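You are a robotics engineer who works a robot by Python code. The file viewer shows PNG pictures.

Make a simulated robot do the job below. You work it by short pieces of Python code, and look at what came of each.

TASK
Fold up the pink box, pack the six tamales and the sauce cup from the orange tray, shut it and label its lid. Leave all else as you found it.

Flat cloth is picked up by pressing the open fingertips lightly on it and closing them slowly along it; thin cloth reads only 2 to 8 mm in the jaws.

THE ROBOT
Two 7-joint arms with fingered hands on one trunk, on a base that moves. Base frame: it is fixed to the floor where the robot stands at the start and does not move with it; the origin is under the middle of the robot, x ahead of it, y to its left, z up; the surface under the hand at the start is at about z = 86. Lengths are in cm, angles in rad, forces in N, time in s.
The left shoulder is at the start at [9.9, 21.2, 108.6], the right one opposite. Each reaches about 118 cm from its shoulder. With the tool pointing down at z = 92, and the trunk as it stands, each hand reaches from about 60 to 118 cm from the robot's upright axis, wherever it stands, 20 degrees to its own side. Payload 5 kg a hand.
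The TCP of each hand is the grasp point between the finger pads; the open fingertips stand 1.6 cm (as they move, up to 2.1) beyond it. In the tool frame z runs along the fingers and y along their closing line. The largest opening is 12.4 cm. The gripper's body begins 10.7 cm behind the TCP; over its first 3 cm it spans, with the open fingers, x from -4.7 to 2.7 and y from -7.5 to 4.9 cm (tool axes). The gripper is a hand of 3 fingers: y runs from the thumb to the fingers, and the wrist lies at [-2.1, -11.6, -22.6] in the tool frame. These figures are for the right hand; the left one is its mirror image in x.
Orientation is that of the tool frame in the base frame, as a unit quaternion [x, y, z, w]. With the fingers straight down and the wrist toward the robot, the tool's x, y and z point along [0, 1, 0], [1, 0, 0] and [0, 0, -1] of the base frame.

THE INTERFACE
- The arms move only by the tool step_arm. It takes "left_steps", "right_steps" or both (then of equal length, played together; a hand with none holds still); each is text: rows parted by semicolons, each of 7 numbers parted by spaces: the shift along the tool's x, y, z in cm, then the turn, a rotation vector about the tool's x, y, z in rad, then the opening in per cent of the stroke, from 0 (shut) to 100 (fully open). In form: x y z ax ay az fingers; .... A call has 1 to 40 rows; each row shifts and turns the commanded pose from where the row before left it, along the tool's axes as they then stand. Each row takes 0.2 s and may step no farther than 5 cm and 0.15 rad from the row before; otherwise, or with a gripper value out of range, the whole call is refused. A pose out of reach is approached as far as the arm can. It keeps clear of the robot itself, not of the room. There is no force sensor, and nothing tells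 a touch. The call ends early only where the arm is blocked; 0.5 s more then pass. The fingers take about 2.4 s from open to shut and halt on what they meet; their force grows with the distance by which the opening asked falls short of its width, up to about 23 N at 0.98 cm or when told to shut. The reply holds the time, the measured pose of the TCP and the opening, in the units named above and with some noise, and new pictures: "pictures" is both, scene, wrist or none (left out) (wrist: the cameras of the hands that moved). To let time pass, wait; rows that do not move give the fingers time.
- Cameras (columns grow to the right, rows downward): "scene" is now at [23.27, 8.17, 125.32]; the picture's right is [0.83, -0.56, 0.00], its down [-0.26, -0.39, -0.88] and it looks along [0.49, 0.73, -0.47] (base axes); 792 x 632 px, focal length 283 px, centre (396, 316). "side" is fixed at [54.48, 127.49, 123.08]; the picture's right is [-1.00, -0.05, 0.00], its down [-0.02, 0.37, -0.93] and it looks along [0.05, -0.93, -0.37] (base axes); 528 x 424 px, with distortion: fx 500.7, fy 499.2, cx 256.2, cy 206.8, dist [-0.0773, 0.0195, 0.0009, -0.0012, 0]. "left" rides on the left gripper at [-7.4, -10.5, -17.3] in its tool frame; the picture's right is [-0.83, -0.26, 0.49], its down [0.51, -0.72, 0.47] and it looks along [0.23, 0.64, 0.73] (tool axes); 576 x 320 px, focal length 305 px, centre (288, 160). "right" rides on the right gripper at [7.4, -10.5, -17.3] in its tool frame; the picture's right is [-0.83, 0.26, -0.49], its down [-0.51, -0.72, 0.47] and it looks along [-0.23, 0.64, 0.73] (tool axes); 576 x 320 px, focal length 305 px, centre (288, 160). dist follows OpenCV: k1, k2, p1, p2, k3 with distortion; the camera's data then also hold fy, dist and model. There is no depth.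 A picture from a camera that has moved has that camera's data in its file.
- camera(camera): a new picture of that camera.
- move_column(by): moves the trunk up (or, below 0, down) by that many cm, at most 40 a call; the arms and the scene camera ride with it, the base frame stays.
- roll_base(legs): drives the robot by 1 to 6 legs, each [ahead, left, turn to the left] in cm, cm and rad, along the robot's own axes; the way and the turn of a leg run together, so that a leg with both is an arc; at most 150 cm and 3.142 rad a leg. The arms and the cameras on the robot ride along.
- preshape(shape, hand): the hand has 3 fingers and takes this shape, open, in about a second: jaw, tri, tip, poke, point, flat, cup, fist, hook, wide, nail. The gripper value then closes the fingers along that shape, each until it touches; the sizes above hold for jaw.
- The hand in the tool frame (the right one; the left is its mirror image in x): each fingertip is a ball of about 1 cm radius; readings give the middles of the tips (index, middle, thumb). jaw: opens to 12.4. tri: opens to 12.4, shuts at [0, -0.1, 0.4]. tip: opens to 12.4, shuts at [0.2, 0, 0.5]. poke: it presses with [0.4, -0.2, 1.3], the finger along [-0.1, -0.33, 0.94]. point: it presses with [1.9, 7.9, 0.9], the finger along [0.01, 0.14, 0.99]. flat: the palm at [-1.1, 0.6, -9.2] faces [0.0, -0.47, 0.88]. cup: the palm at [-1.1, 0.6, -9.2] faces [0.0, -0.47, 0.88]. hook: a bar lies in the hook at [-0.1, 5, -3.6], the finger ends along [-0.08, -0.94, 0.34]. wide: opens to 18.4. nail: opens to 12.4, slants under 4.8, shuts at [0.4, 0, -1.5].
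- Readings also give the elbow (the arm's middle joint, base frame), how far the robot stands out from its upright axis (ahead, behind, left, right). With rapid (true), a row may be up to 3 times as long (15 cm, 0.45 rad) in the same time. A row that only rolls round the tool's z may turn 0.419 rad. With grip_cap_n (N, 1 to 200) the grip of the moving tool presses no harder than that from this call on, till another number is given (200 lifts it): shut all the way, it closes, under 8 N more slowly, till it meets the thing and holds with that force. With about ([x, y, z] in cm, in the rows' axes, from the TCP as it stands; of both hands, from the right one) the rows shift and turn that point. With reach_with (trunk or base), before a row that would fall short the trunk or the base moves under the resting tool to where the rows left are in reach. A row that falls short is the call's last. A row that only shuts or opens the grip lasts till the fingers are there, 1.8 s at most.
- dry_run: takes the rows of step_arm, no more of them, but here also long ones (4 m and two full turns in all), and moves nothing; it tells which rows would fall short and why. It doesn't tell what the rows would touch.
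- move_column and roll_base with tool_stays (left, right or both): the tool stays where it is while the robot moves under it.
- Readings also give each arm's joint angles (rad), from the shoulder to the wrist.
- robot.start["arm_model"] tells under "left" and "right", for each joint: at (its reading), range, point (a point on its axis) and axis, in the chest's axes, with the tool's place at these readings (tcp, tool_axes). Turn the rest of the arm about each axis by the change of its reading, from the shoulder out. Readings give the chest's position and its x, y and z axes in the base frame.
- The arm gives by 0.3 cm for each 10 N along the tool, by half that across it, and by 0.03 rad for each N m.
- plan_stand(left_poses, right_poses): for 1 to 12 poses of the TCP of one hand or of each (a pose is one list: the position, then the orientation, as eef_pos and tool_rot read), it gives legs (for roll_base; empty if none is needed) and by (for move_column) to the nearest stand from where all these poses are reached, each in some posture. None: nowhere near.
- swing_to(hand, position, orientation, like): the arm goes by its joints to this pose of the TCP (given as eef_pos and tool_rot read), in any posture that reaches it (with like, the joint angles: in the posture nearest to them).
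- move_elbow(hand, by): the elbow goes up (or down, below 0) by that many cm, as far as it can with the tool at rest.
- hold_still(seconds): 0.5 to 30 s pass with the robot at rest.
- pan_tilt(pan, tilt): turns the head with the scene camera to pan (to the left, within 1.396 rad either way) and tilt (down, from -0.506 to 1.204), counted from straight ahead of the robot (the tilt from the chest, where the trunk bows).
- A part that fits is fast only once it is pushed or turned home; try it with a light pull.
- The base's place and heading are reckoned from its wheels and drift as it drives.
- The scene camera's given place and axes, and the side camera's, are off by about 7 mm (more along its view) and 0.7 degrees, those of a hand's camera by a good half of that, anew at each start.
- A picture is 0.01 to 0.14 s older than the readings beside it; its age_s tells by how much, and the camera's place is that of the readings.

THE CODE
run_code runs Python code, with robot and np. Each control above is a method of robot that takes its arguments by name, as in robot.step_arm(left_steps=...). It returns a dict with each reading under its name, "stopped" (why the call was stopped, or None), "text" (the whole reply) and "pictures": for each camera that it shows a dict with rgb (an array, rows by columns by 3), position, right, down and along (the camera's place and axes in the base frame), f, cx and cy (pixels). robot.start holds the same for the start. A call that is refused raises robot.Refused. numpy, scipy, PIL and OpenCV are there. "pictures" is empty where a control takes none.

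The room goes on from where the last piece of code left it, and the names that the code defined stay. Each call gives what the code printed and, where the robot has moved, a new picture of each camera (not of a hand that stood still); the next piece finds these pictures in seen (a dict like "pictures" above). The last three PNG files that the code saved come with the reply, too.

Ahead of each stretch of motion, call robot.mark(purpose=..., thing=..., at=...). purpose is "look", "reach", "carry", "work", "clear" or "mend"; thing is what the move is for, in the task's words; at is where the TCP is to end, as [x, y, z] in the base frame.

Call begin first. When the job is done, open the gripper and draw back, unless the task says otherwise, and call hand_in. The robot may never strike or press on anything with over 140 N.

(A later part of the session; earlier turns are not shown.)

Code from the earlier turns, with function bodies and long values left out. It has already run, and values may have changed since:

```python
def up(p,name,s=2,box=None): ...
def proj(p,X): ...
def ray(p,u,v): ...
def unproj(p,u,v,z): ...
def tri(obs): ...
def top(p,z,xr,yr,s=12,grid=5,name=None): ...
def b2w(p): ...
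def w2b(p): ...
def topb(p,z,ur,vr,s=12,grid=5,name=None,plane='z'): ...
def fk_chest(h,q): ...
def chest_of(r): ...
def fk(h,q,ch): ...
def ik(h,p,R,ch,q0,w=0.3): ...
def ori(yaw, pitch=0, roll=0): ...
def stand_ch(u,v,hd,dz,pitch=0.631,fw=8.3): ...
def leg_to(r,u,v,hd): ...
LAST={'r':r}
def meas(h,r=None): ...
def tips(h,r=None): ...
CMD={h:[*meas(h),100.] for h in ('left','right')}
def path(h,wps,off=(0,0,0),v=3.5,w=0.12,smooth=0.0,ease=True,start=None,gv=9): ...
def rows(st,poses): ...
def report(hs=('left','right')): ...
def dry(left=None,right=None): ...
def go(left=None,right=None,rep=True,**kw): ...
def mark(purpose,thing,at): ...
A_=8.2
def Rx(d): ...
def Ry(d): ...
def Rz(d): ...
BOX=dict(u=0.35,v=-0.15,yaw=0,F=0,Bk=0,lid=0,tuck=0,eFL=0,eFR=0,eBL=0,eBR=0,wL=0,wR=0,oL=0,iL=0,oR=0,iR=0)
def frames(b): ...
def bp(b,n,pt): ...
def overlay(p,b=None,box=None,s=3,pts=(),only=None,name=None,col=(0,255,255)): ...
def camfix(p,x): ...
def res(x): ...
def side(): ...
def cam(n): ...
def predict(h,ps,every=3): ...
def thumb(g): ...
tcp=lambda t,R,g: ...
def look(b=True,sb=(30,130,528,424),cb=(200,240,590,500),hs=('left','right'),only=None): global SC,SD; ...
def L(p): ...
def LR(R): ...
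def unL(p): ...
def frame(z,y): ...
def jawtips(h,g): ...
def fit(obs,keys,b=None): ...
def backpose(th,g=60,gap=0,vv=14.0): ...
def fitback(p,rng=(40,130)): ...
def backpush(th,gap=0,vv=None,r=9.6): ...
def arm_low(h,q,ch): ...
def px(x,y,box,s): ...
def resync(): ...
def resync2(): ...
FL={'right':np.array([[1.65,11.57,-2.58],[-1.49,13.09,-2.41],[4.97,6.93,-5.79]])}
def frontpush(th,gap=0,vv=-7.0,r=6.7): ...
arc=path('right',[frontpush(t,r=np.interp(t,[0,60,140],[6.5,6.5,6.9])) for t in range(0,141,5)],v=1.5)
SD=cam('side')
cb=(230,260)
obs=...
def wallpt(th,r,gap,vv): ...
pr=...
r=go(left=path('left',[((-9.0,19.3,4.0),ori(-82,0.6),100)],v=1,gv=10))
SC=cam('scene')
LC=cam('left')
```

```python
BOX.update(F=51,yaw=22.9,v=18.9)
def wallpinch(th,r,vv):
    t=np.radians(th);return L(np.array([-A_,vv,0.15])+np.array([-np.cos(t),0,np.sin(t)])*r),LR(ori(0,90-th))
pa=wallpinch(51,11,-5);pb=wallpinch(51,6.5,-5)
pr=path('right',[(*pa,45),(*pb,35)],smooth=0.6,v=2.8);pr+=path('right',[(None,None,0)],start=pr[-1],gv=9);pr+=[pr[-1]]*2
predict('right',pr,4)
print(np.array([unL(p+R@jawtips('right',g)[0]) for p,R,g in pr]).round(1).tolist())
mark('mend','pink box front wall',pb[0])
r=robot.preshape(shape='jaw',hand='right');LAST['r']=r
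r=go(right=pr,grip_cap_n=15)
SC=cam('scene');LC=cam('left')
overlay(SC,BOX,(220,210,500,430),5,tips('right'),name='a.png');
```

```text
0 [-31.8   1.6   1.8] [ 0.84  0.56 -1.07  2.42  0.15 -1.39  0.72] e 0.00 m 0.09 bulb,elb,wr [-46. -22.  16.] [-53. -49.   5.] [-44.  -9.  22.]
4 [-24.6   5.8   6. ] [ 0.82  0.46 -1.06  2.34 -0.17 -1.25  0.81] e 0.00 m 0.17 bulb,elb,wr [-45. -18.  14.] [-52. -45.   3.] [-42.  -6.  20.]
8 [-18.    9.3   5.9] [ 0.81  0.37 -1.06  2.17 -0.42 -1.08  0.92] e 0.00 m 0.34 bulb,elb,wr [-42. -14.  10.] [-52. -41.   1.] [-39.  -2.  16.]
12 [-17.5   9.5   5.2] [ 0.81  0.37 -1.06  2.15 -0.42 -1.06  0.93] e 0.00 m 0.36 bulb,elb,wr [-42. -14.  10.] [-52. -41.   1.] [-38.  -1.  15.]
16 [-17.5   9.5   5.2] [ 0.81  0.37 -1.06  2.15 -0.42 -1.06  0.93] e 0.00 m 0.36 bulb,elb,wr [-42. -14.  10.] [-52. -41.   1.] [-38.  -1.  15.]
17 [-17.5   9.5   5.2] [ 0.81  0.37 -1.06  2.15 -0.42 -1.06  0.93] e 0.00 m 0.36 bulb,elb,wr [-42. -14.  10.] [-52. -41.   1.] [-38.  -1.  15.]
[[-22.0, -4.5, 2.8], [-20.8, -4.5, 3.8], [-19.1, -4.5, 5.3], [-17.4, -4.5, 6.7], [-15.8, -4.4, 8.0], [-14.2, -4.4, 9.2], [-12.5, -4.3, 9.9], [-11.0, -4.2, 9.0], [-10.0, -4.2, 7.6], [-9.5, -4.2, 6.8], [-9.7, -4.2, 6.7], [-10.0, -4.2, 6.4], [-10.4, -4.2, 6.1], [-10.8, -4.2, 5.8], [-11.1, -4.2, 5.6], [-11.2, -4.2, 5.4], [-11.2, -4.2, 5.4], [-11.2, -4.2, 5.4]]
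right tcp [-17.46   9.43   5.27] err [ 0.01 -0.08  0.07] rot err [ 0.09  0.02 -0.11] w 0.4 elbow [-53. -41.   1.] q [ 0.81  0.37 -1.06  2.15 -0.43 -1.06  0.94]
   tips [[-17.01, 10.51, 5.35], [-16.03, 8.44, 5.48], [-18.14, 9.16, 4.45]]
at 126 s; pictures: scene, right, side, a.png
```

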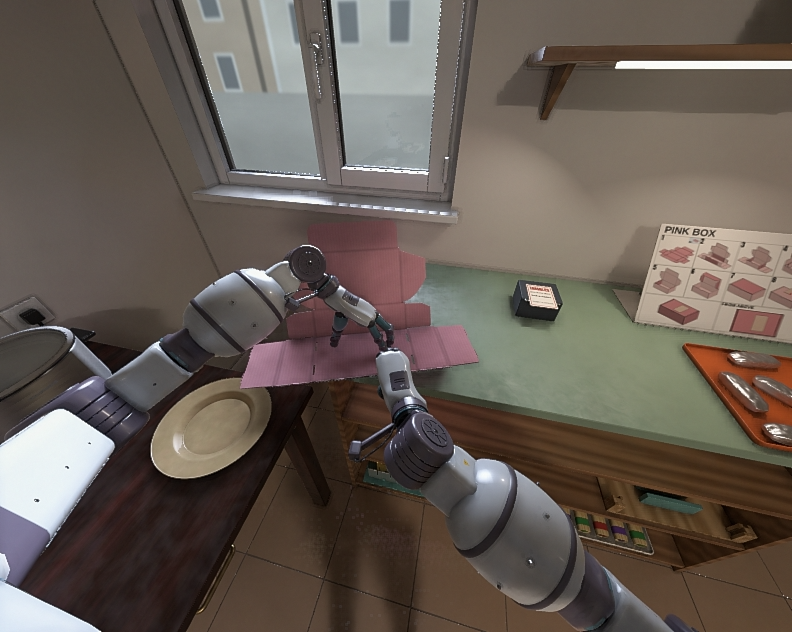

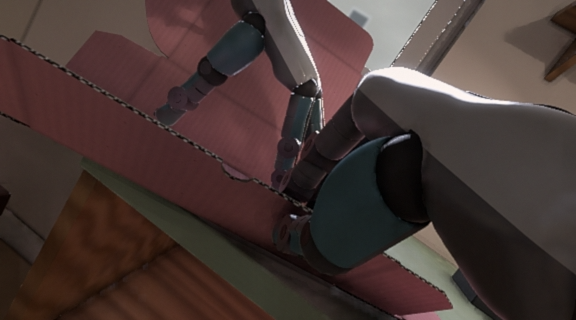

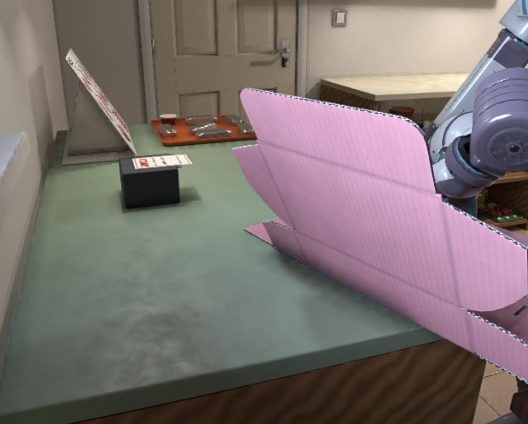

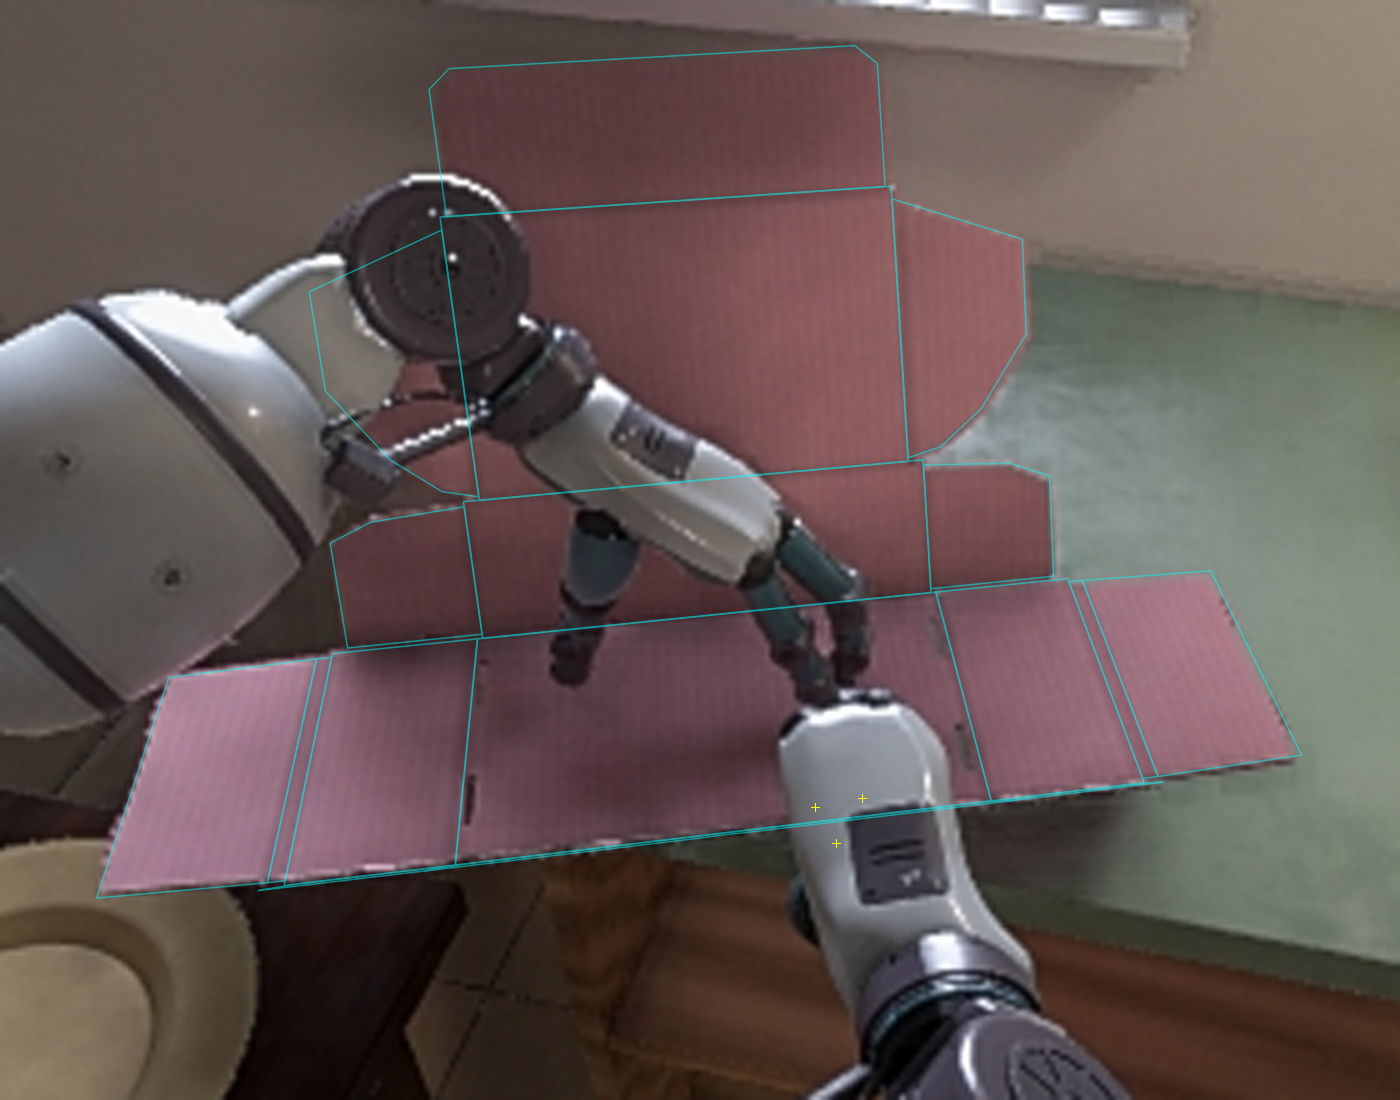

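```python
def carry_box(h,b1,n=8):
    b0=dict(BOX);p,R,g=CMD[h];pl_=unL(p);Rl=Rz(-b0['yaw'])@R;w=[]
    for s in np.linspace(0,1,n+1)[1:]:
        u,v,y=[b0[k]+(b1[k]-b0[k])*s for k in ('u','v','yaw')]
        w.append((np.array([u,v,0])+Rz(y)@pl_,Rz(y)@Rl))
    return w
tgt=dict(u=-10.0,v=17.9,yaw=0.5)
pr=path('right',carry_box('right',tgt),v=1.2,w=0.05);predict('right',pr,5)
mark('mend','pink box',pr[-1][0])
r=go(right=pr);BOX.update(tgt)
SC=cam('scene');SD=cam('side')
overlay(SC,BOX,(220,210,500,430),5,tips('right'),name='a.png');overlay(SD,BOX,(180,30,528,424),3,name='b.png');
```

```text
0 [-17.7   9.6   5.2] [ 0.81  0.36 -1.07  2.14 -0.44 -1.08  0.94] e 0.00 m 0.37 bulb,elb,wr [-42. -13.  10.] [-53. -40.   1.] [-38.  -1.  15.]
5 [-20.6  11.4   5.2] [ 0.72  0.2  -1.11  2.12 -0.72 -1.32  0.97] e 0.00 m 0.39 bulb,elb,wr [-47.  -6.   9.] [-56. -33.  -2.] [-43.   6.  15.]
9 [-22.2  12.8   5.2] [ 0.68  0.09 -1.14  2.07 -0.88 -1.45  1.  ] e 0.00 m 0.44 bulb,elb,wr [-49.  -1.   9.] [-58. -28.  -3.] [-45.  10.  15.]
right tcp [-22.35  12.75   5.24] err [-0.1  -0.05  0.04] rot err [ 0.14 -0.44  0.02] w 0.4 elbow [-58. -28.  -3.] q [ 0.67  0.09 -1.13  2.07 -0.89 -1.43  1.  ]
   tips [[-21.53, 13.57, 5.32], [-21.29, 11.18, 5.58], [-23.08, 12.75, 4.42]]
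at 129 s; pictures: scene, right, side, a.png, b.png
```

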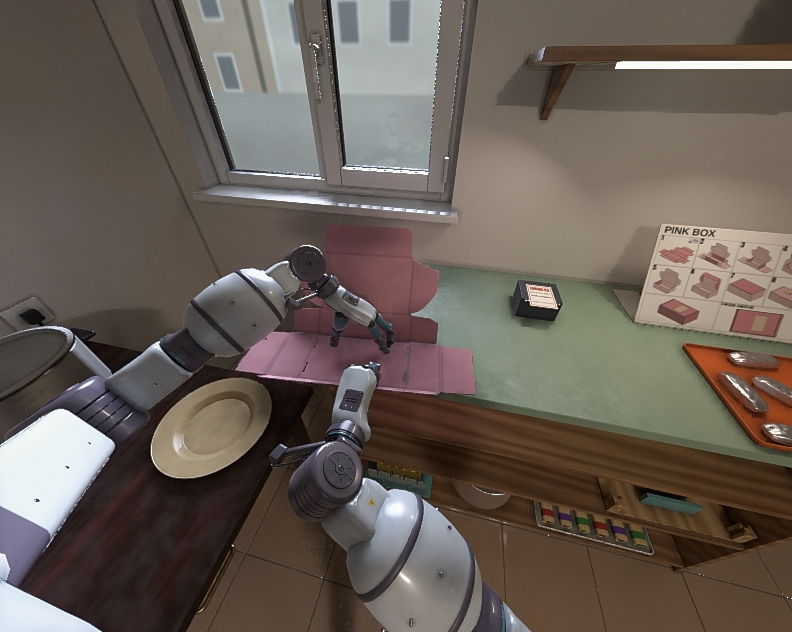

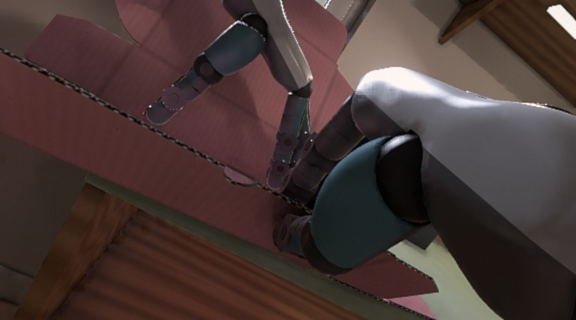

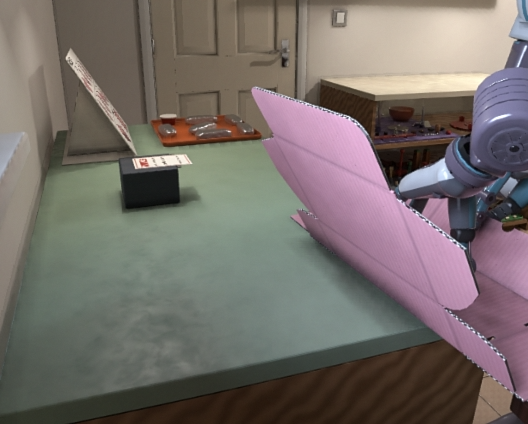

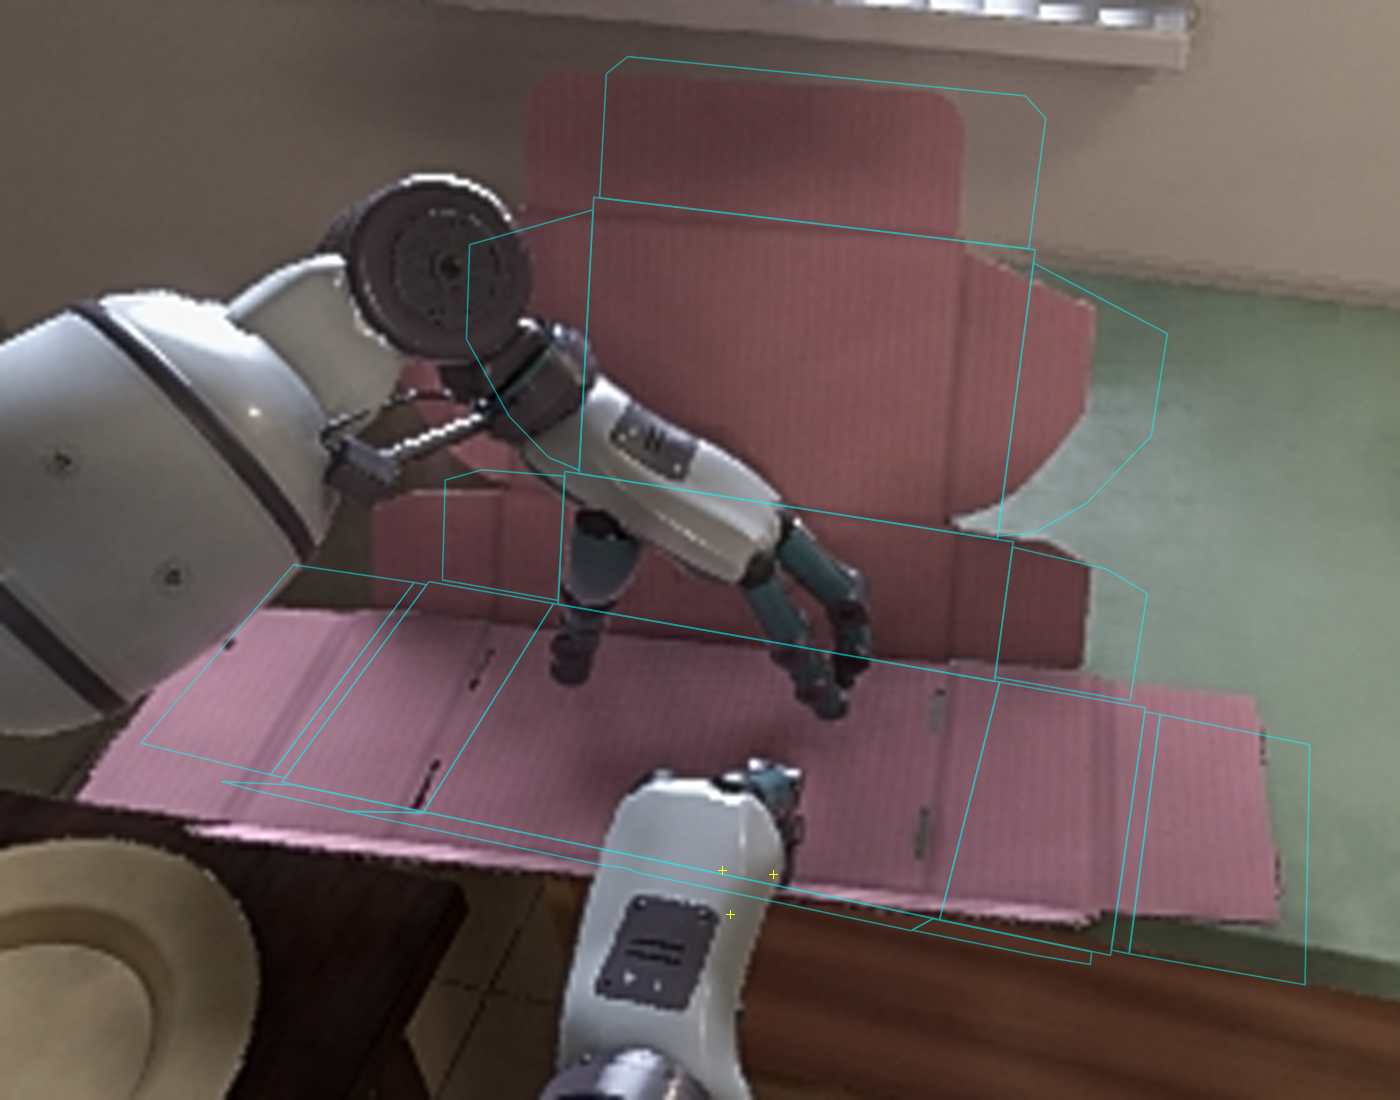

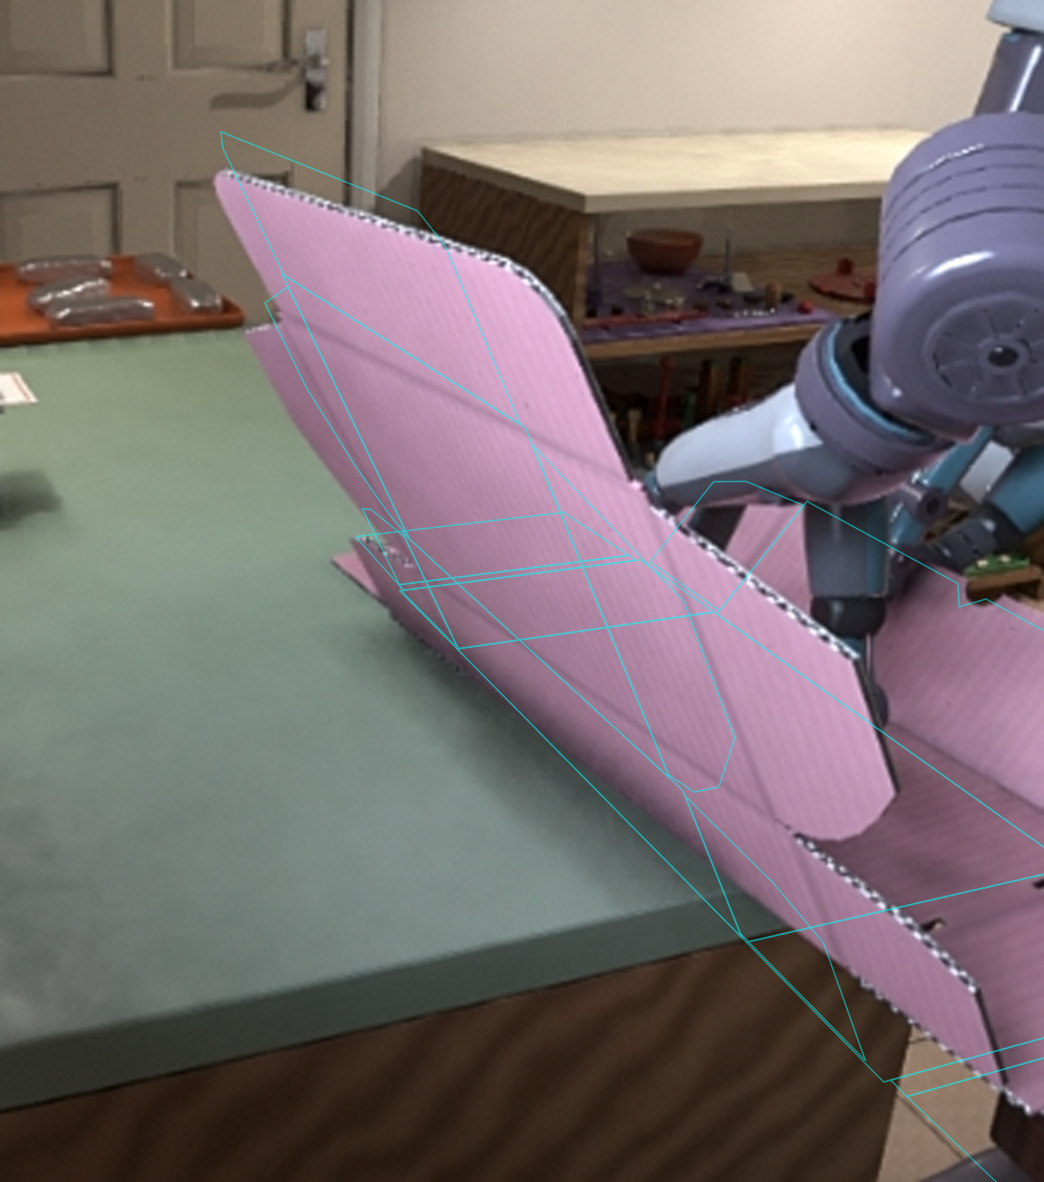

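```python
cb=(220,210)
obs=[(SC,('iL',(-7.6,8.15)),px(78,799,cb,5)),(SC,('floor',(8.2,13.5)),px(497,621,cb,5)),(SC,('floor',(8.2,-13.5)),px(950,661,cb,5)),(SC,('lid',(0,-12.55)),px(950,523,cb,5)),(SC,('iR',(7.6,-8.15)),px(1254,699,cb,5)),(SC,('iR',(-7.6,-8.15)),px(1279,921,cb,5)),(SC,('lid',(16,-12.55)),px(967,247,cb,5)),(SD,('iR',(7.6,-8.15)),px(333,559,(180,30),3)),(SD,('lid',(16,12.55)),px(638,486,(180,30),3))]
BOX.update(fit(obs,['u','v','yaw','Bk']))
tgt=dict(u=-10.2,v=17.9,yaw=0.0)
pr=path('right',carry_box('right',tgt,4),v=0.8,w=0.04);predict('right',pr,5)
r=go(right=pr);BOX.update(tgt)
SC=cam('scene');SD=cam('side')
overlay(SC,BOX,(220,210,500,430),5,tips('right'),name='a.png');
```

```text
{'u': -11.0, 'v': 19.8, 'yaw': 7.5, 'Bk': 61.0} res 2.2
0 [-22.3  12.8   5.2] [ 0.67  0.08 -1.13  2.07 -0.89 -1.44  0.99] e 0.00 m 0.45 bulb,elb,wr [-49.  -1.   9.] [-58. -27.  -3.] [-45.  11.  15.]
5 [-22.3  12.5   5.2] [ 0.65  0.02 -1.13  2.02 -0.99 -1.53  1.02] e 0.00 m 0.42 bulb,elb,wr [-49.   2.   8.] [-59. -24.  -4.] [-46.  13.  15.]
right tcp [-22.33  12.41   5.08] err [-0.05 -0.06 -0.12] rot err [ 0.28 -0.18  0.13] w 0.34 elbow [-59. -25.  -3.] q [ 0.65  0.03 -1.13  2.02 -0.99 -1.52  1.03]
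   tips [[-21.49, 13.25, 5.19], [-21.49, 10.73, 5.41], [-23.06, 12.52, 4.26]]
at 130 s; pictures: scene, right, side, a.png
```

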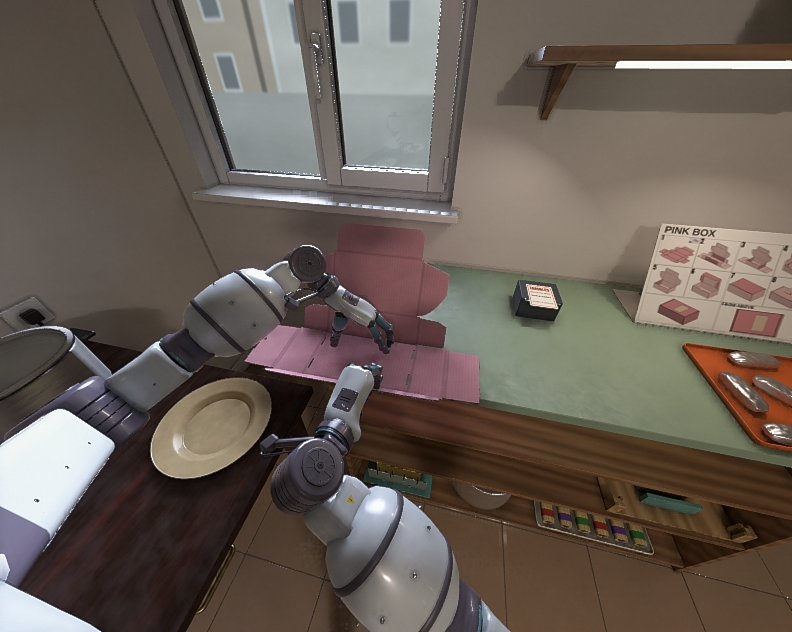

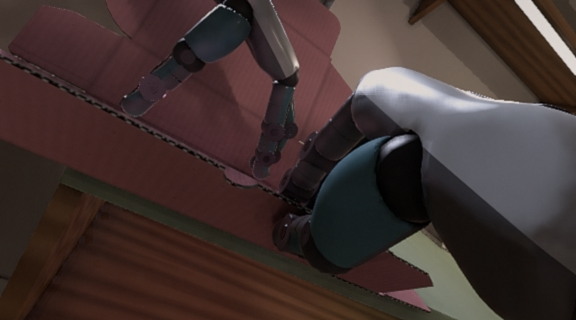

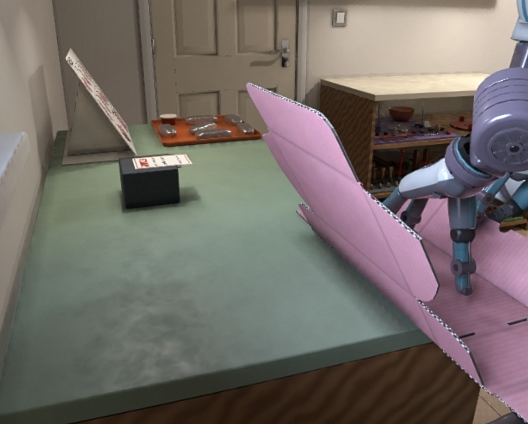

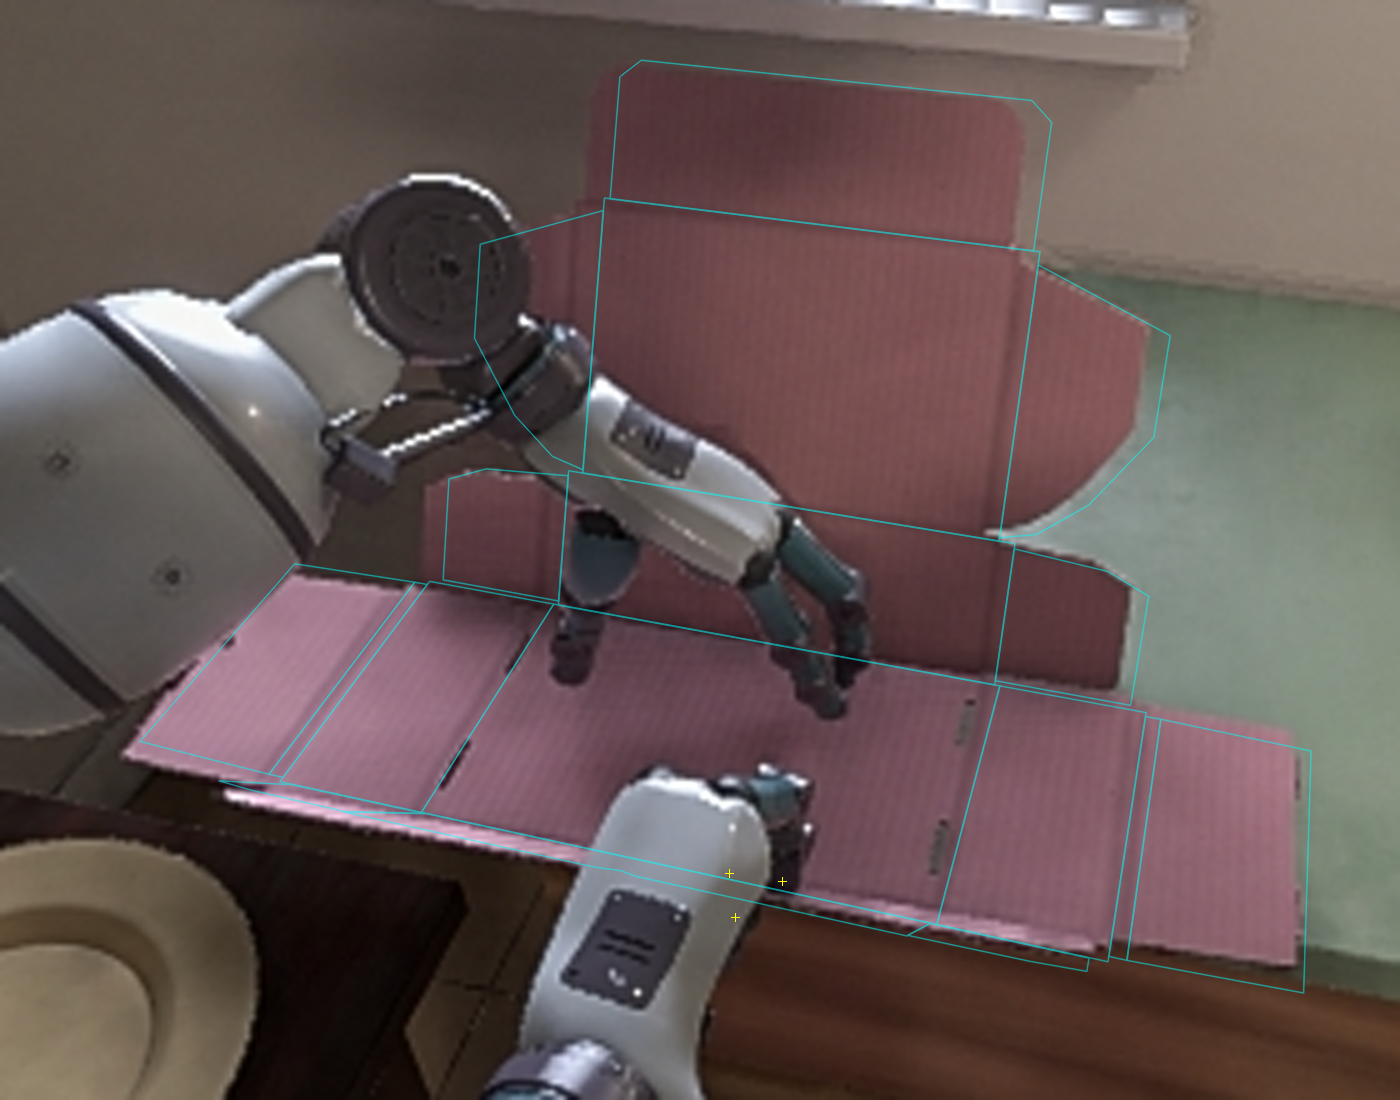

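```python
obs=[(SC,('iL',(-7.6,8.15)),px(123,755,cb,5)),(SC,('iL',(7.6,8.15)),px(290,573,cb,5)),(SC,('floor',(8.2,13.5)),px(543,606,cb,5)),(SC,('floor',(8.2,-13.5)),px(982,677,cb,5)),(SC,('lid',(0,-12.55)),px(987,532,cb,5)),(SC,('iR',(7.6,-8.15)),px(1295,731,cb,5)),(SC,('iR',(-7.6,-8.15)),px(1297,964,cb,5)),(SC,('lid',(16,-12.55)),px(1016,247,cb,5)),(SD,('iR',(7.6,-8.15)),(296,212)),(SD,('lid',(16,12.55)),(360,183))]
BOX.update(fit(obs,['u','v','yaw','Bk']))
HL=LR(ori(-86,0.3,0))
pl=path('left',[(L((1.7,0.8,2.4)),HL),(L((1.7,0.8,0.9)),)],v=0.6)
mark('work','pink box floor',pl[-1][0])
r=go(left=pl)
def frontpush(th,gap=0,vv=2.2,r=6.6):
    t=np.radians(th);e=np.array([-np.cos(t),0,np.sin(t)]);n=np.array([np.sin(t),0,np.cos(t)])
    R=ori(25,np.interp(th,[50,140],[8,-6]))
    return L(np.array([-A_,vv,0.15])+e*r+n*(-1.25-gap)-R@FL['right'][1]),LR(R),100
p0,R0,_=CMD['right'];pa=frontpush(50,gap=3.0,r=8.5);print(pa[0])
pr=path('right',[(None,None,40)],gv=12);pr+=path('right',[(p0-R0[:,2]*5,None,60),(pa[0]+[0,0,1.0],pa[1],100)],start=pr[-1],smooth=0.8,gv=12)
predict('right',pr,4)
mark('reach','pink box front wall',pa[0])
r=go(right=pr,grip_cap_n=200,rep=False)
r=robot.preshape(shape='flat',hand='right');LAST['r']=r;report()
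SC=cam('scene');LC=cam('left')
overlay(SC,BOX,(220,210,500,430),5,tips('right'),name='a.png');overlay(LC,BOX,None,2,tips('right'),name='b.png',only=('F','eFL','eFR','floor','oR'));
```

```text
{'u': -10.2, 'v': 18.5, 'yaw': 2.4, 'Bk': 61.5} res 4.0
left tcp [-8.44 19.39  1.66] err [0.12 0.05 0.76] rot err [-0.93 -0.64 -0.03] w 12.24 elbow [-48.  48.  17.] q [ 1.07  0.79 -0.61  1.61  1.53 -1.4  -1.  ]
   tips [[-8.59, 12.38, 1.42], [-6.05, 12.5, 1.54], [-9.23, 26.66, 1.3]]
[-39.12  15.45  -0.28]
0 [-22.3  12.5   5.2] [ 0.65  0.02 -1.13  2.02 -0.99 -1.53  1.02] e 0.00 m 0.42 bulb,elb,wr [-49.   2.   8.] [-59. -25.  -4.] [-46.  13.  15.]
4 [-22.3  12.5   5.2] [ 0.65  0.02 -1.13  2.02 -0.99 -1.53  1.02] e 0.00 m 0.42 bulb,elb,wr [-49.   2.   8.] [-59. -25.  -4.] [-46.  13.  15.]
8 [-25.9  13.    8. ] [ 0.64 -0.   -1.16  2.1  -1.   -1.59  0.94] e 0.00 m 0.40 bulb,elb,wr [-52.   2.  11.] [-60. -23.  -4.] [-49.  13.  19.]
12 [-33.4  14.4   4.2] [ 0.59  0.05 -1.15  2.25 -0.6  -1.62  0.71] e 0.00 m 0.26 bulb,elb,wr [-54.  -2.  12.] [-62. -26.  -4.] [-51.   9.  21.]
16 [-39.1  15.5   0.7] [ 0.57  0.08 -1.11  2.28 -0.28 -1.65  0.57] e 0.00 m 0.23 bulb,elb,wr [-54.  -3.  12.] [-63. -27.  -5.] [-51.   7.  21.]
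left tcp [-8.32 19.45  1.55] err [0.25 0.12 0.65] rot err [-1.18 -0.84  0.1 ] w 11.09 elbow [-48.  48.  17.] q [ 1.07  0.79 -0.61  1.61  1.53 -1.4  -0.99]
   tips [[-8.45, 12.44, 1.34], [-5.94, 12.44, 1.31], [-9.17, 26.18, 1.09]]
right tcp [-39.4   15.31   0.69] err [-0.28 -0.15 -0.03] rot err [-0.04 -0.1  -0.26] w 0.0 elbow [-63. -27.  -5.] q [ 0.56  0.08 -1.11  2.29 -0.29 -1.65  0.57]
   tips [[-30.5, 21.77, 4.56], [-27.83, 19.64, 4.28], [-37.15, 23.03, 7.0]]
at 139 s; pictures: scene, right, left, side, a.png, b.png
```

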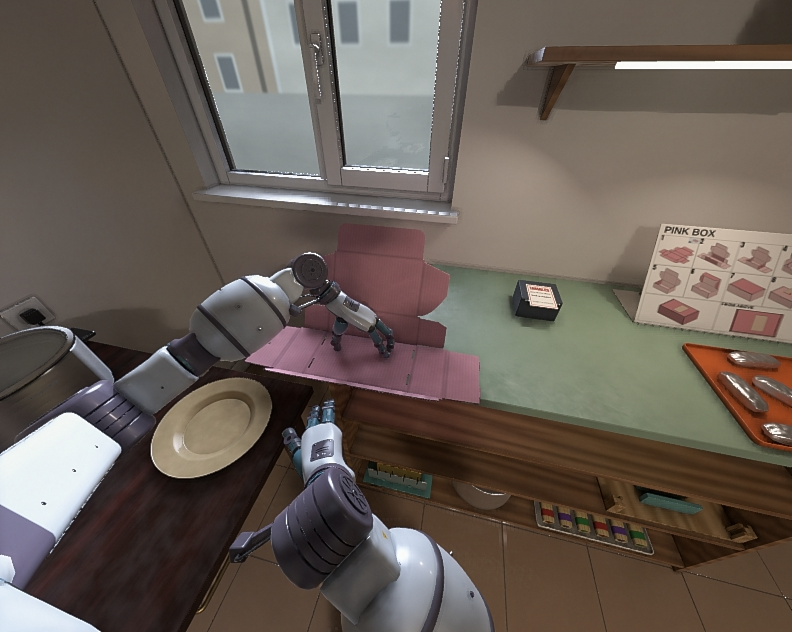

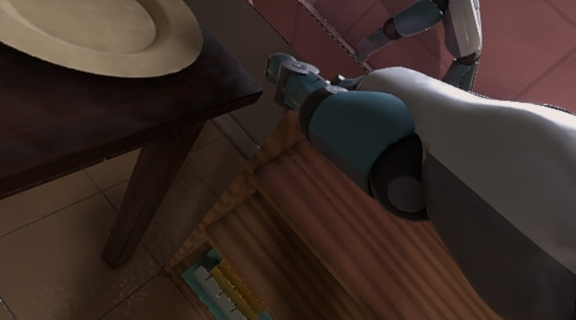

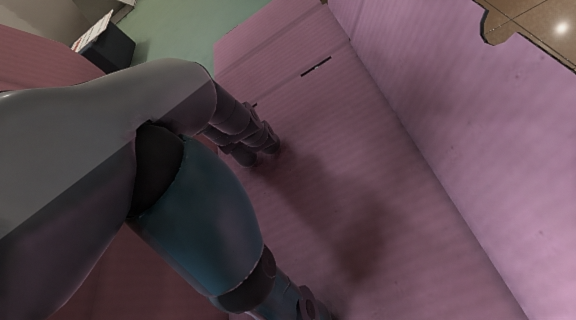

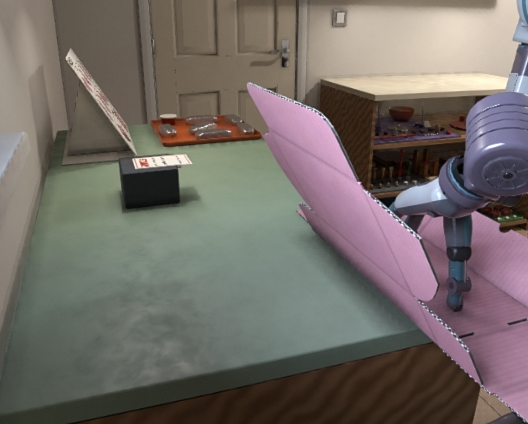

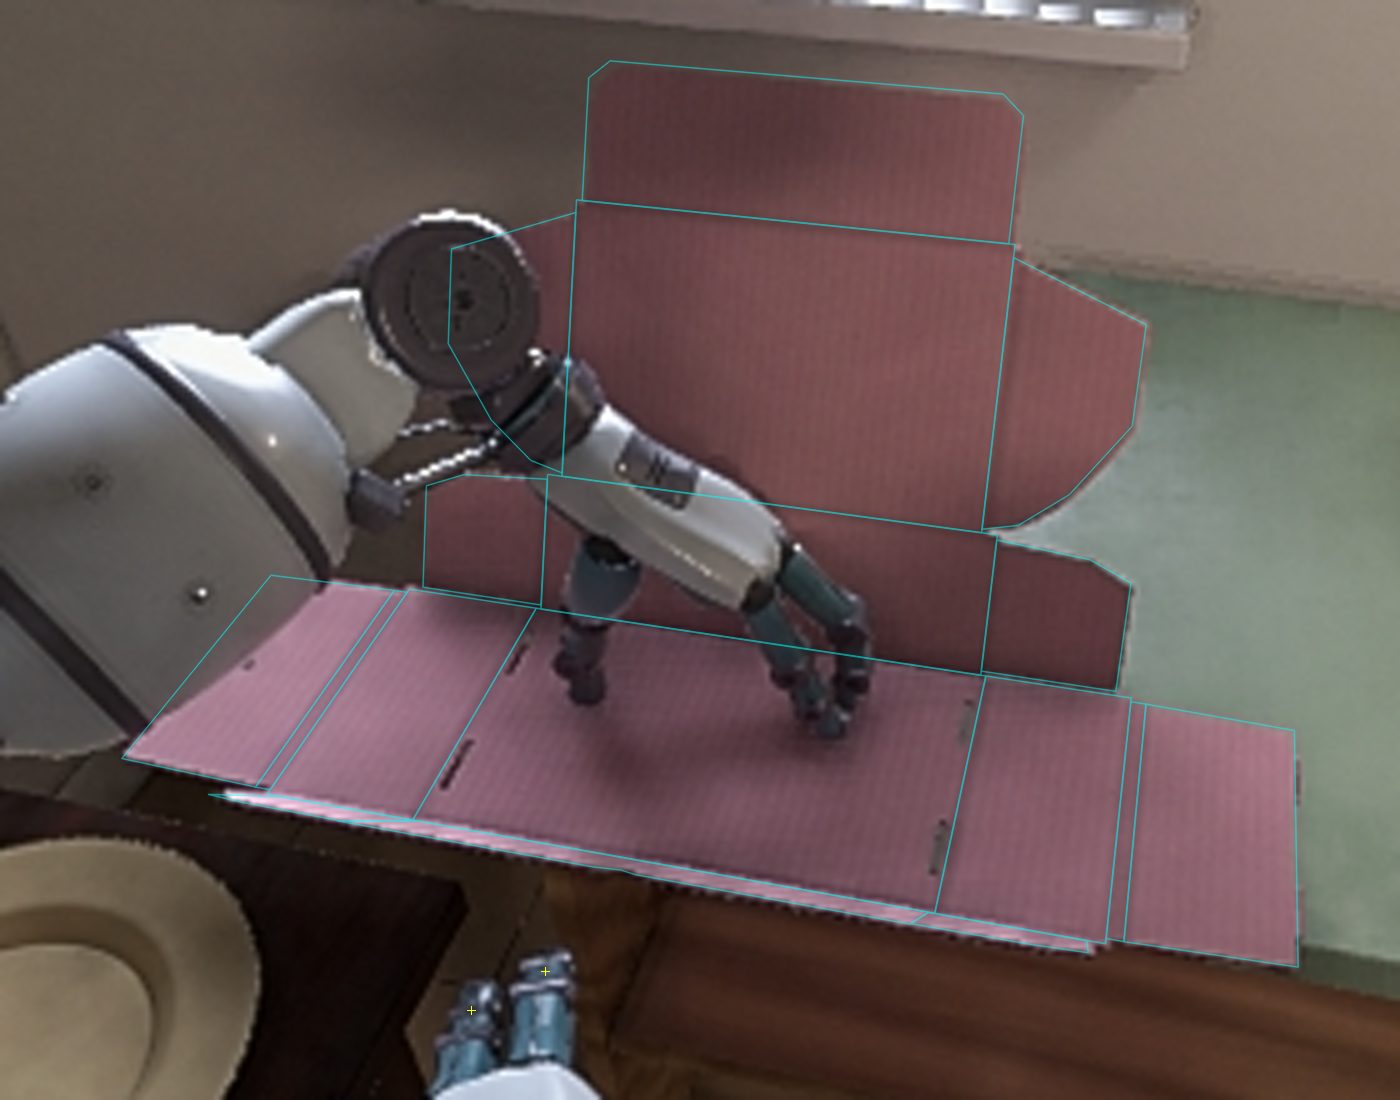

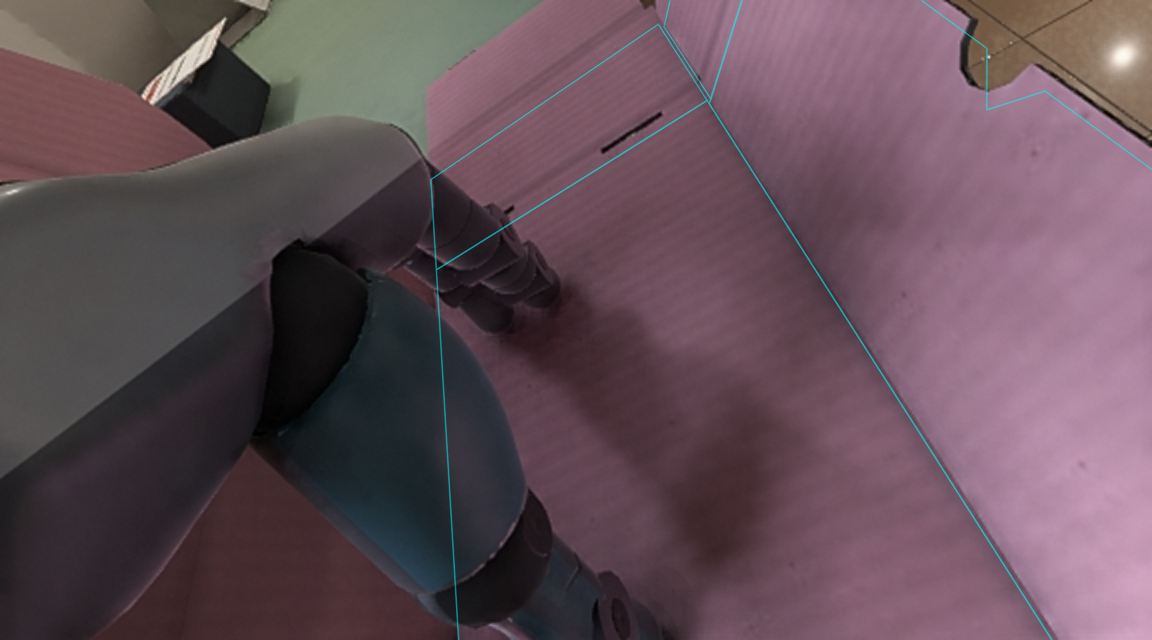

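```python
arc=path('right',[frontpush(50,gap=0.5,vv=-2.3)]+[frontpush(t,vv=-2.3) for t in range(55,121,5)],v=1.6)
mark('work','pink box front wall',frontpush(140,vv=-2.3)[0])
r=go(right=arc);report(('left',));BOX.update(F=120)
SC=cam('scene');LC=cam('left')
overlay(SC,BOX,(220,210,500,430),5,tips('right'),name='a.png');overlay(LC,BOX,None,2,tips('right'),name='b.png',only=('F','eFL','eFR','floor','oR'));
```

```text
right tcp [-28.6   11.13   4.6 ] err [-0.09 -0.02 -0.14] rot err [-0.14 -0.23  0.24] w 0.0 elbow [-50. -28.   0.] q [ 0.85  0.09 -0.92  2.17  0.14 -1.83  0.56]
   tips [[-18.81, 18.05, 6.99], [-16.28, 15.87, 6.41], [-24.58, 18.99, 10.02]]
left tcp [-8.33 19.42  1.53] err [0.24 0.09 0.63] rot err [-0.94 -0.75  0.21] w 11.17 elbow [-48.  48.  17.] q [ 1.07  0.79 -0.61  1.61  1.53 -1.4  -0.99]
   tips [[-8.44, 12.42, 1.29], [-5.94, 12.42, 1.25], [-9.2, 26.15, 1.1]]
at 142 s; pictures: scene, right, side, a.png, b.png
```

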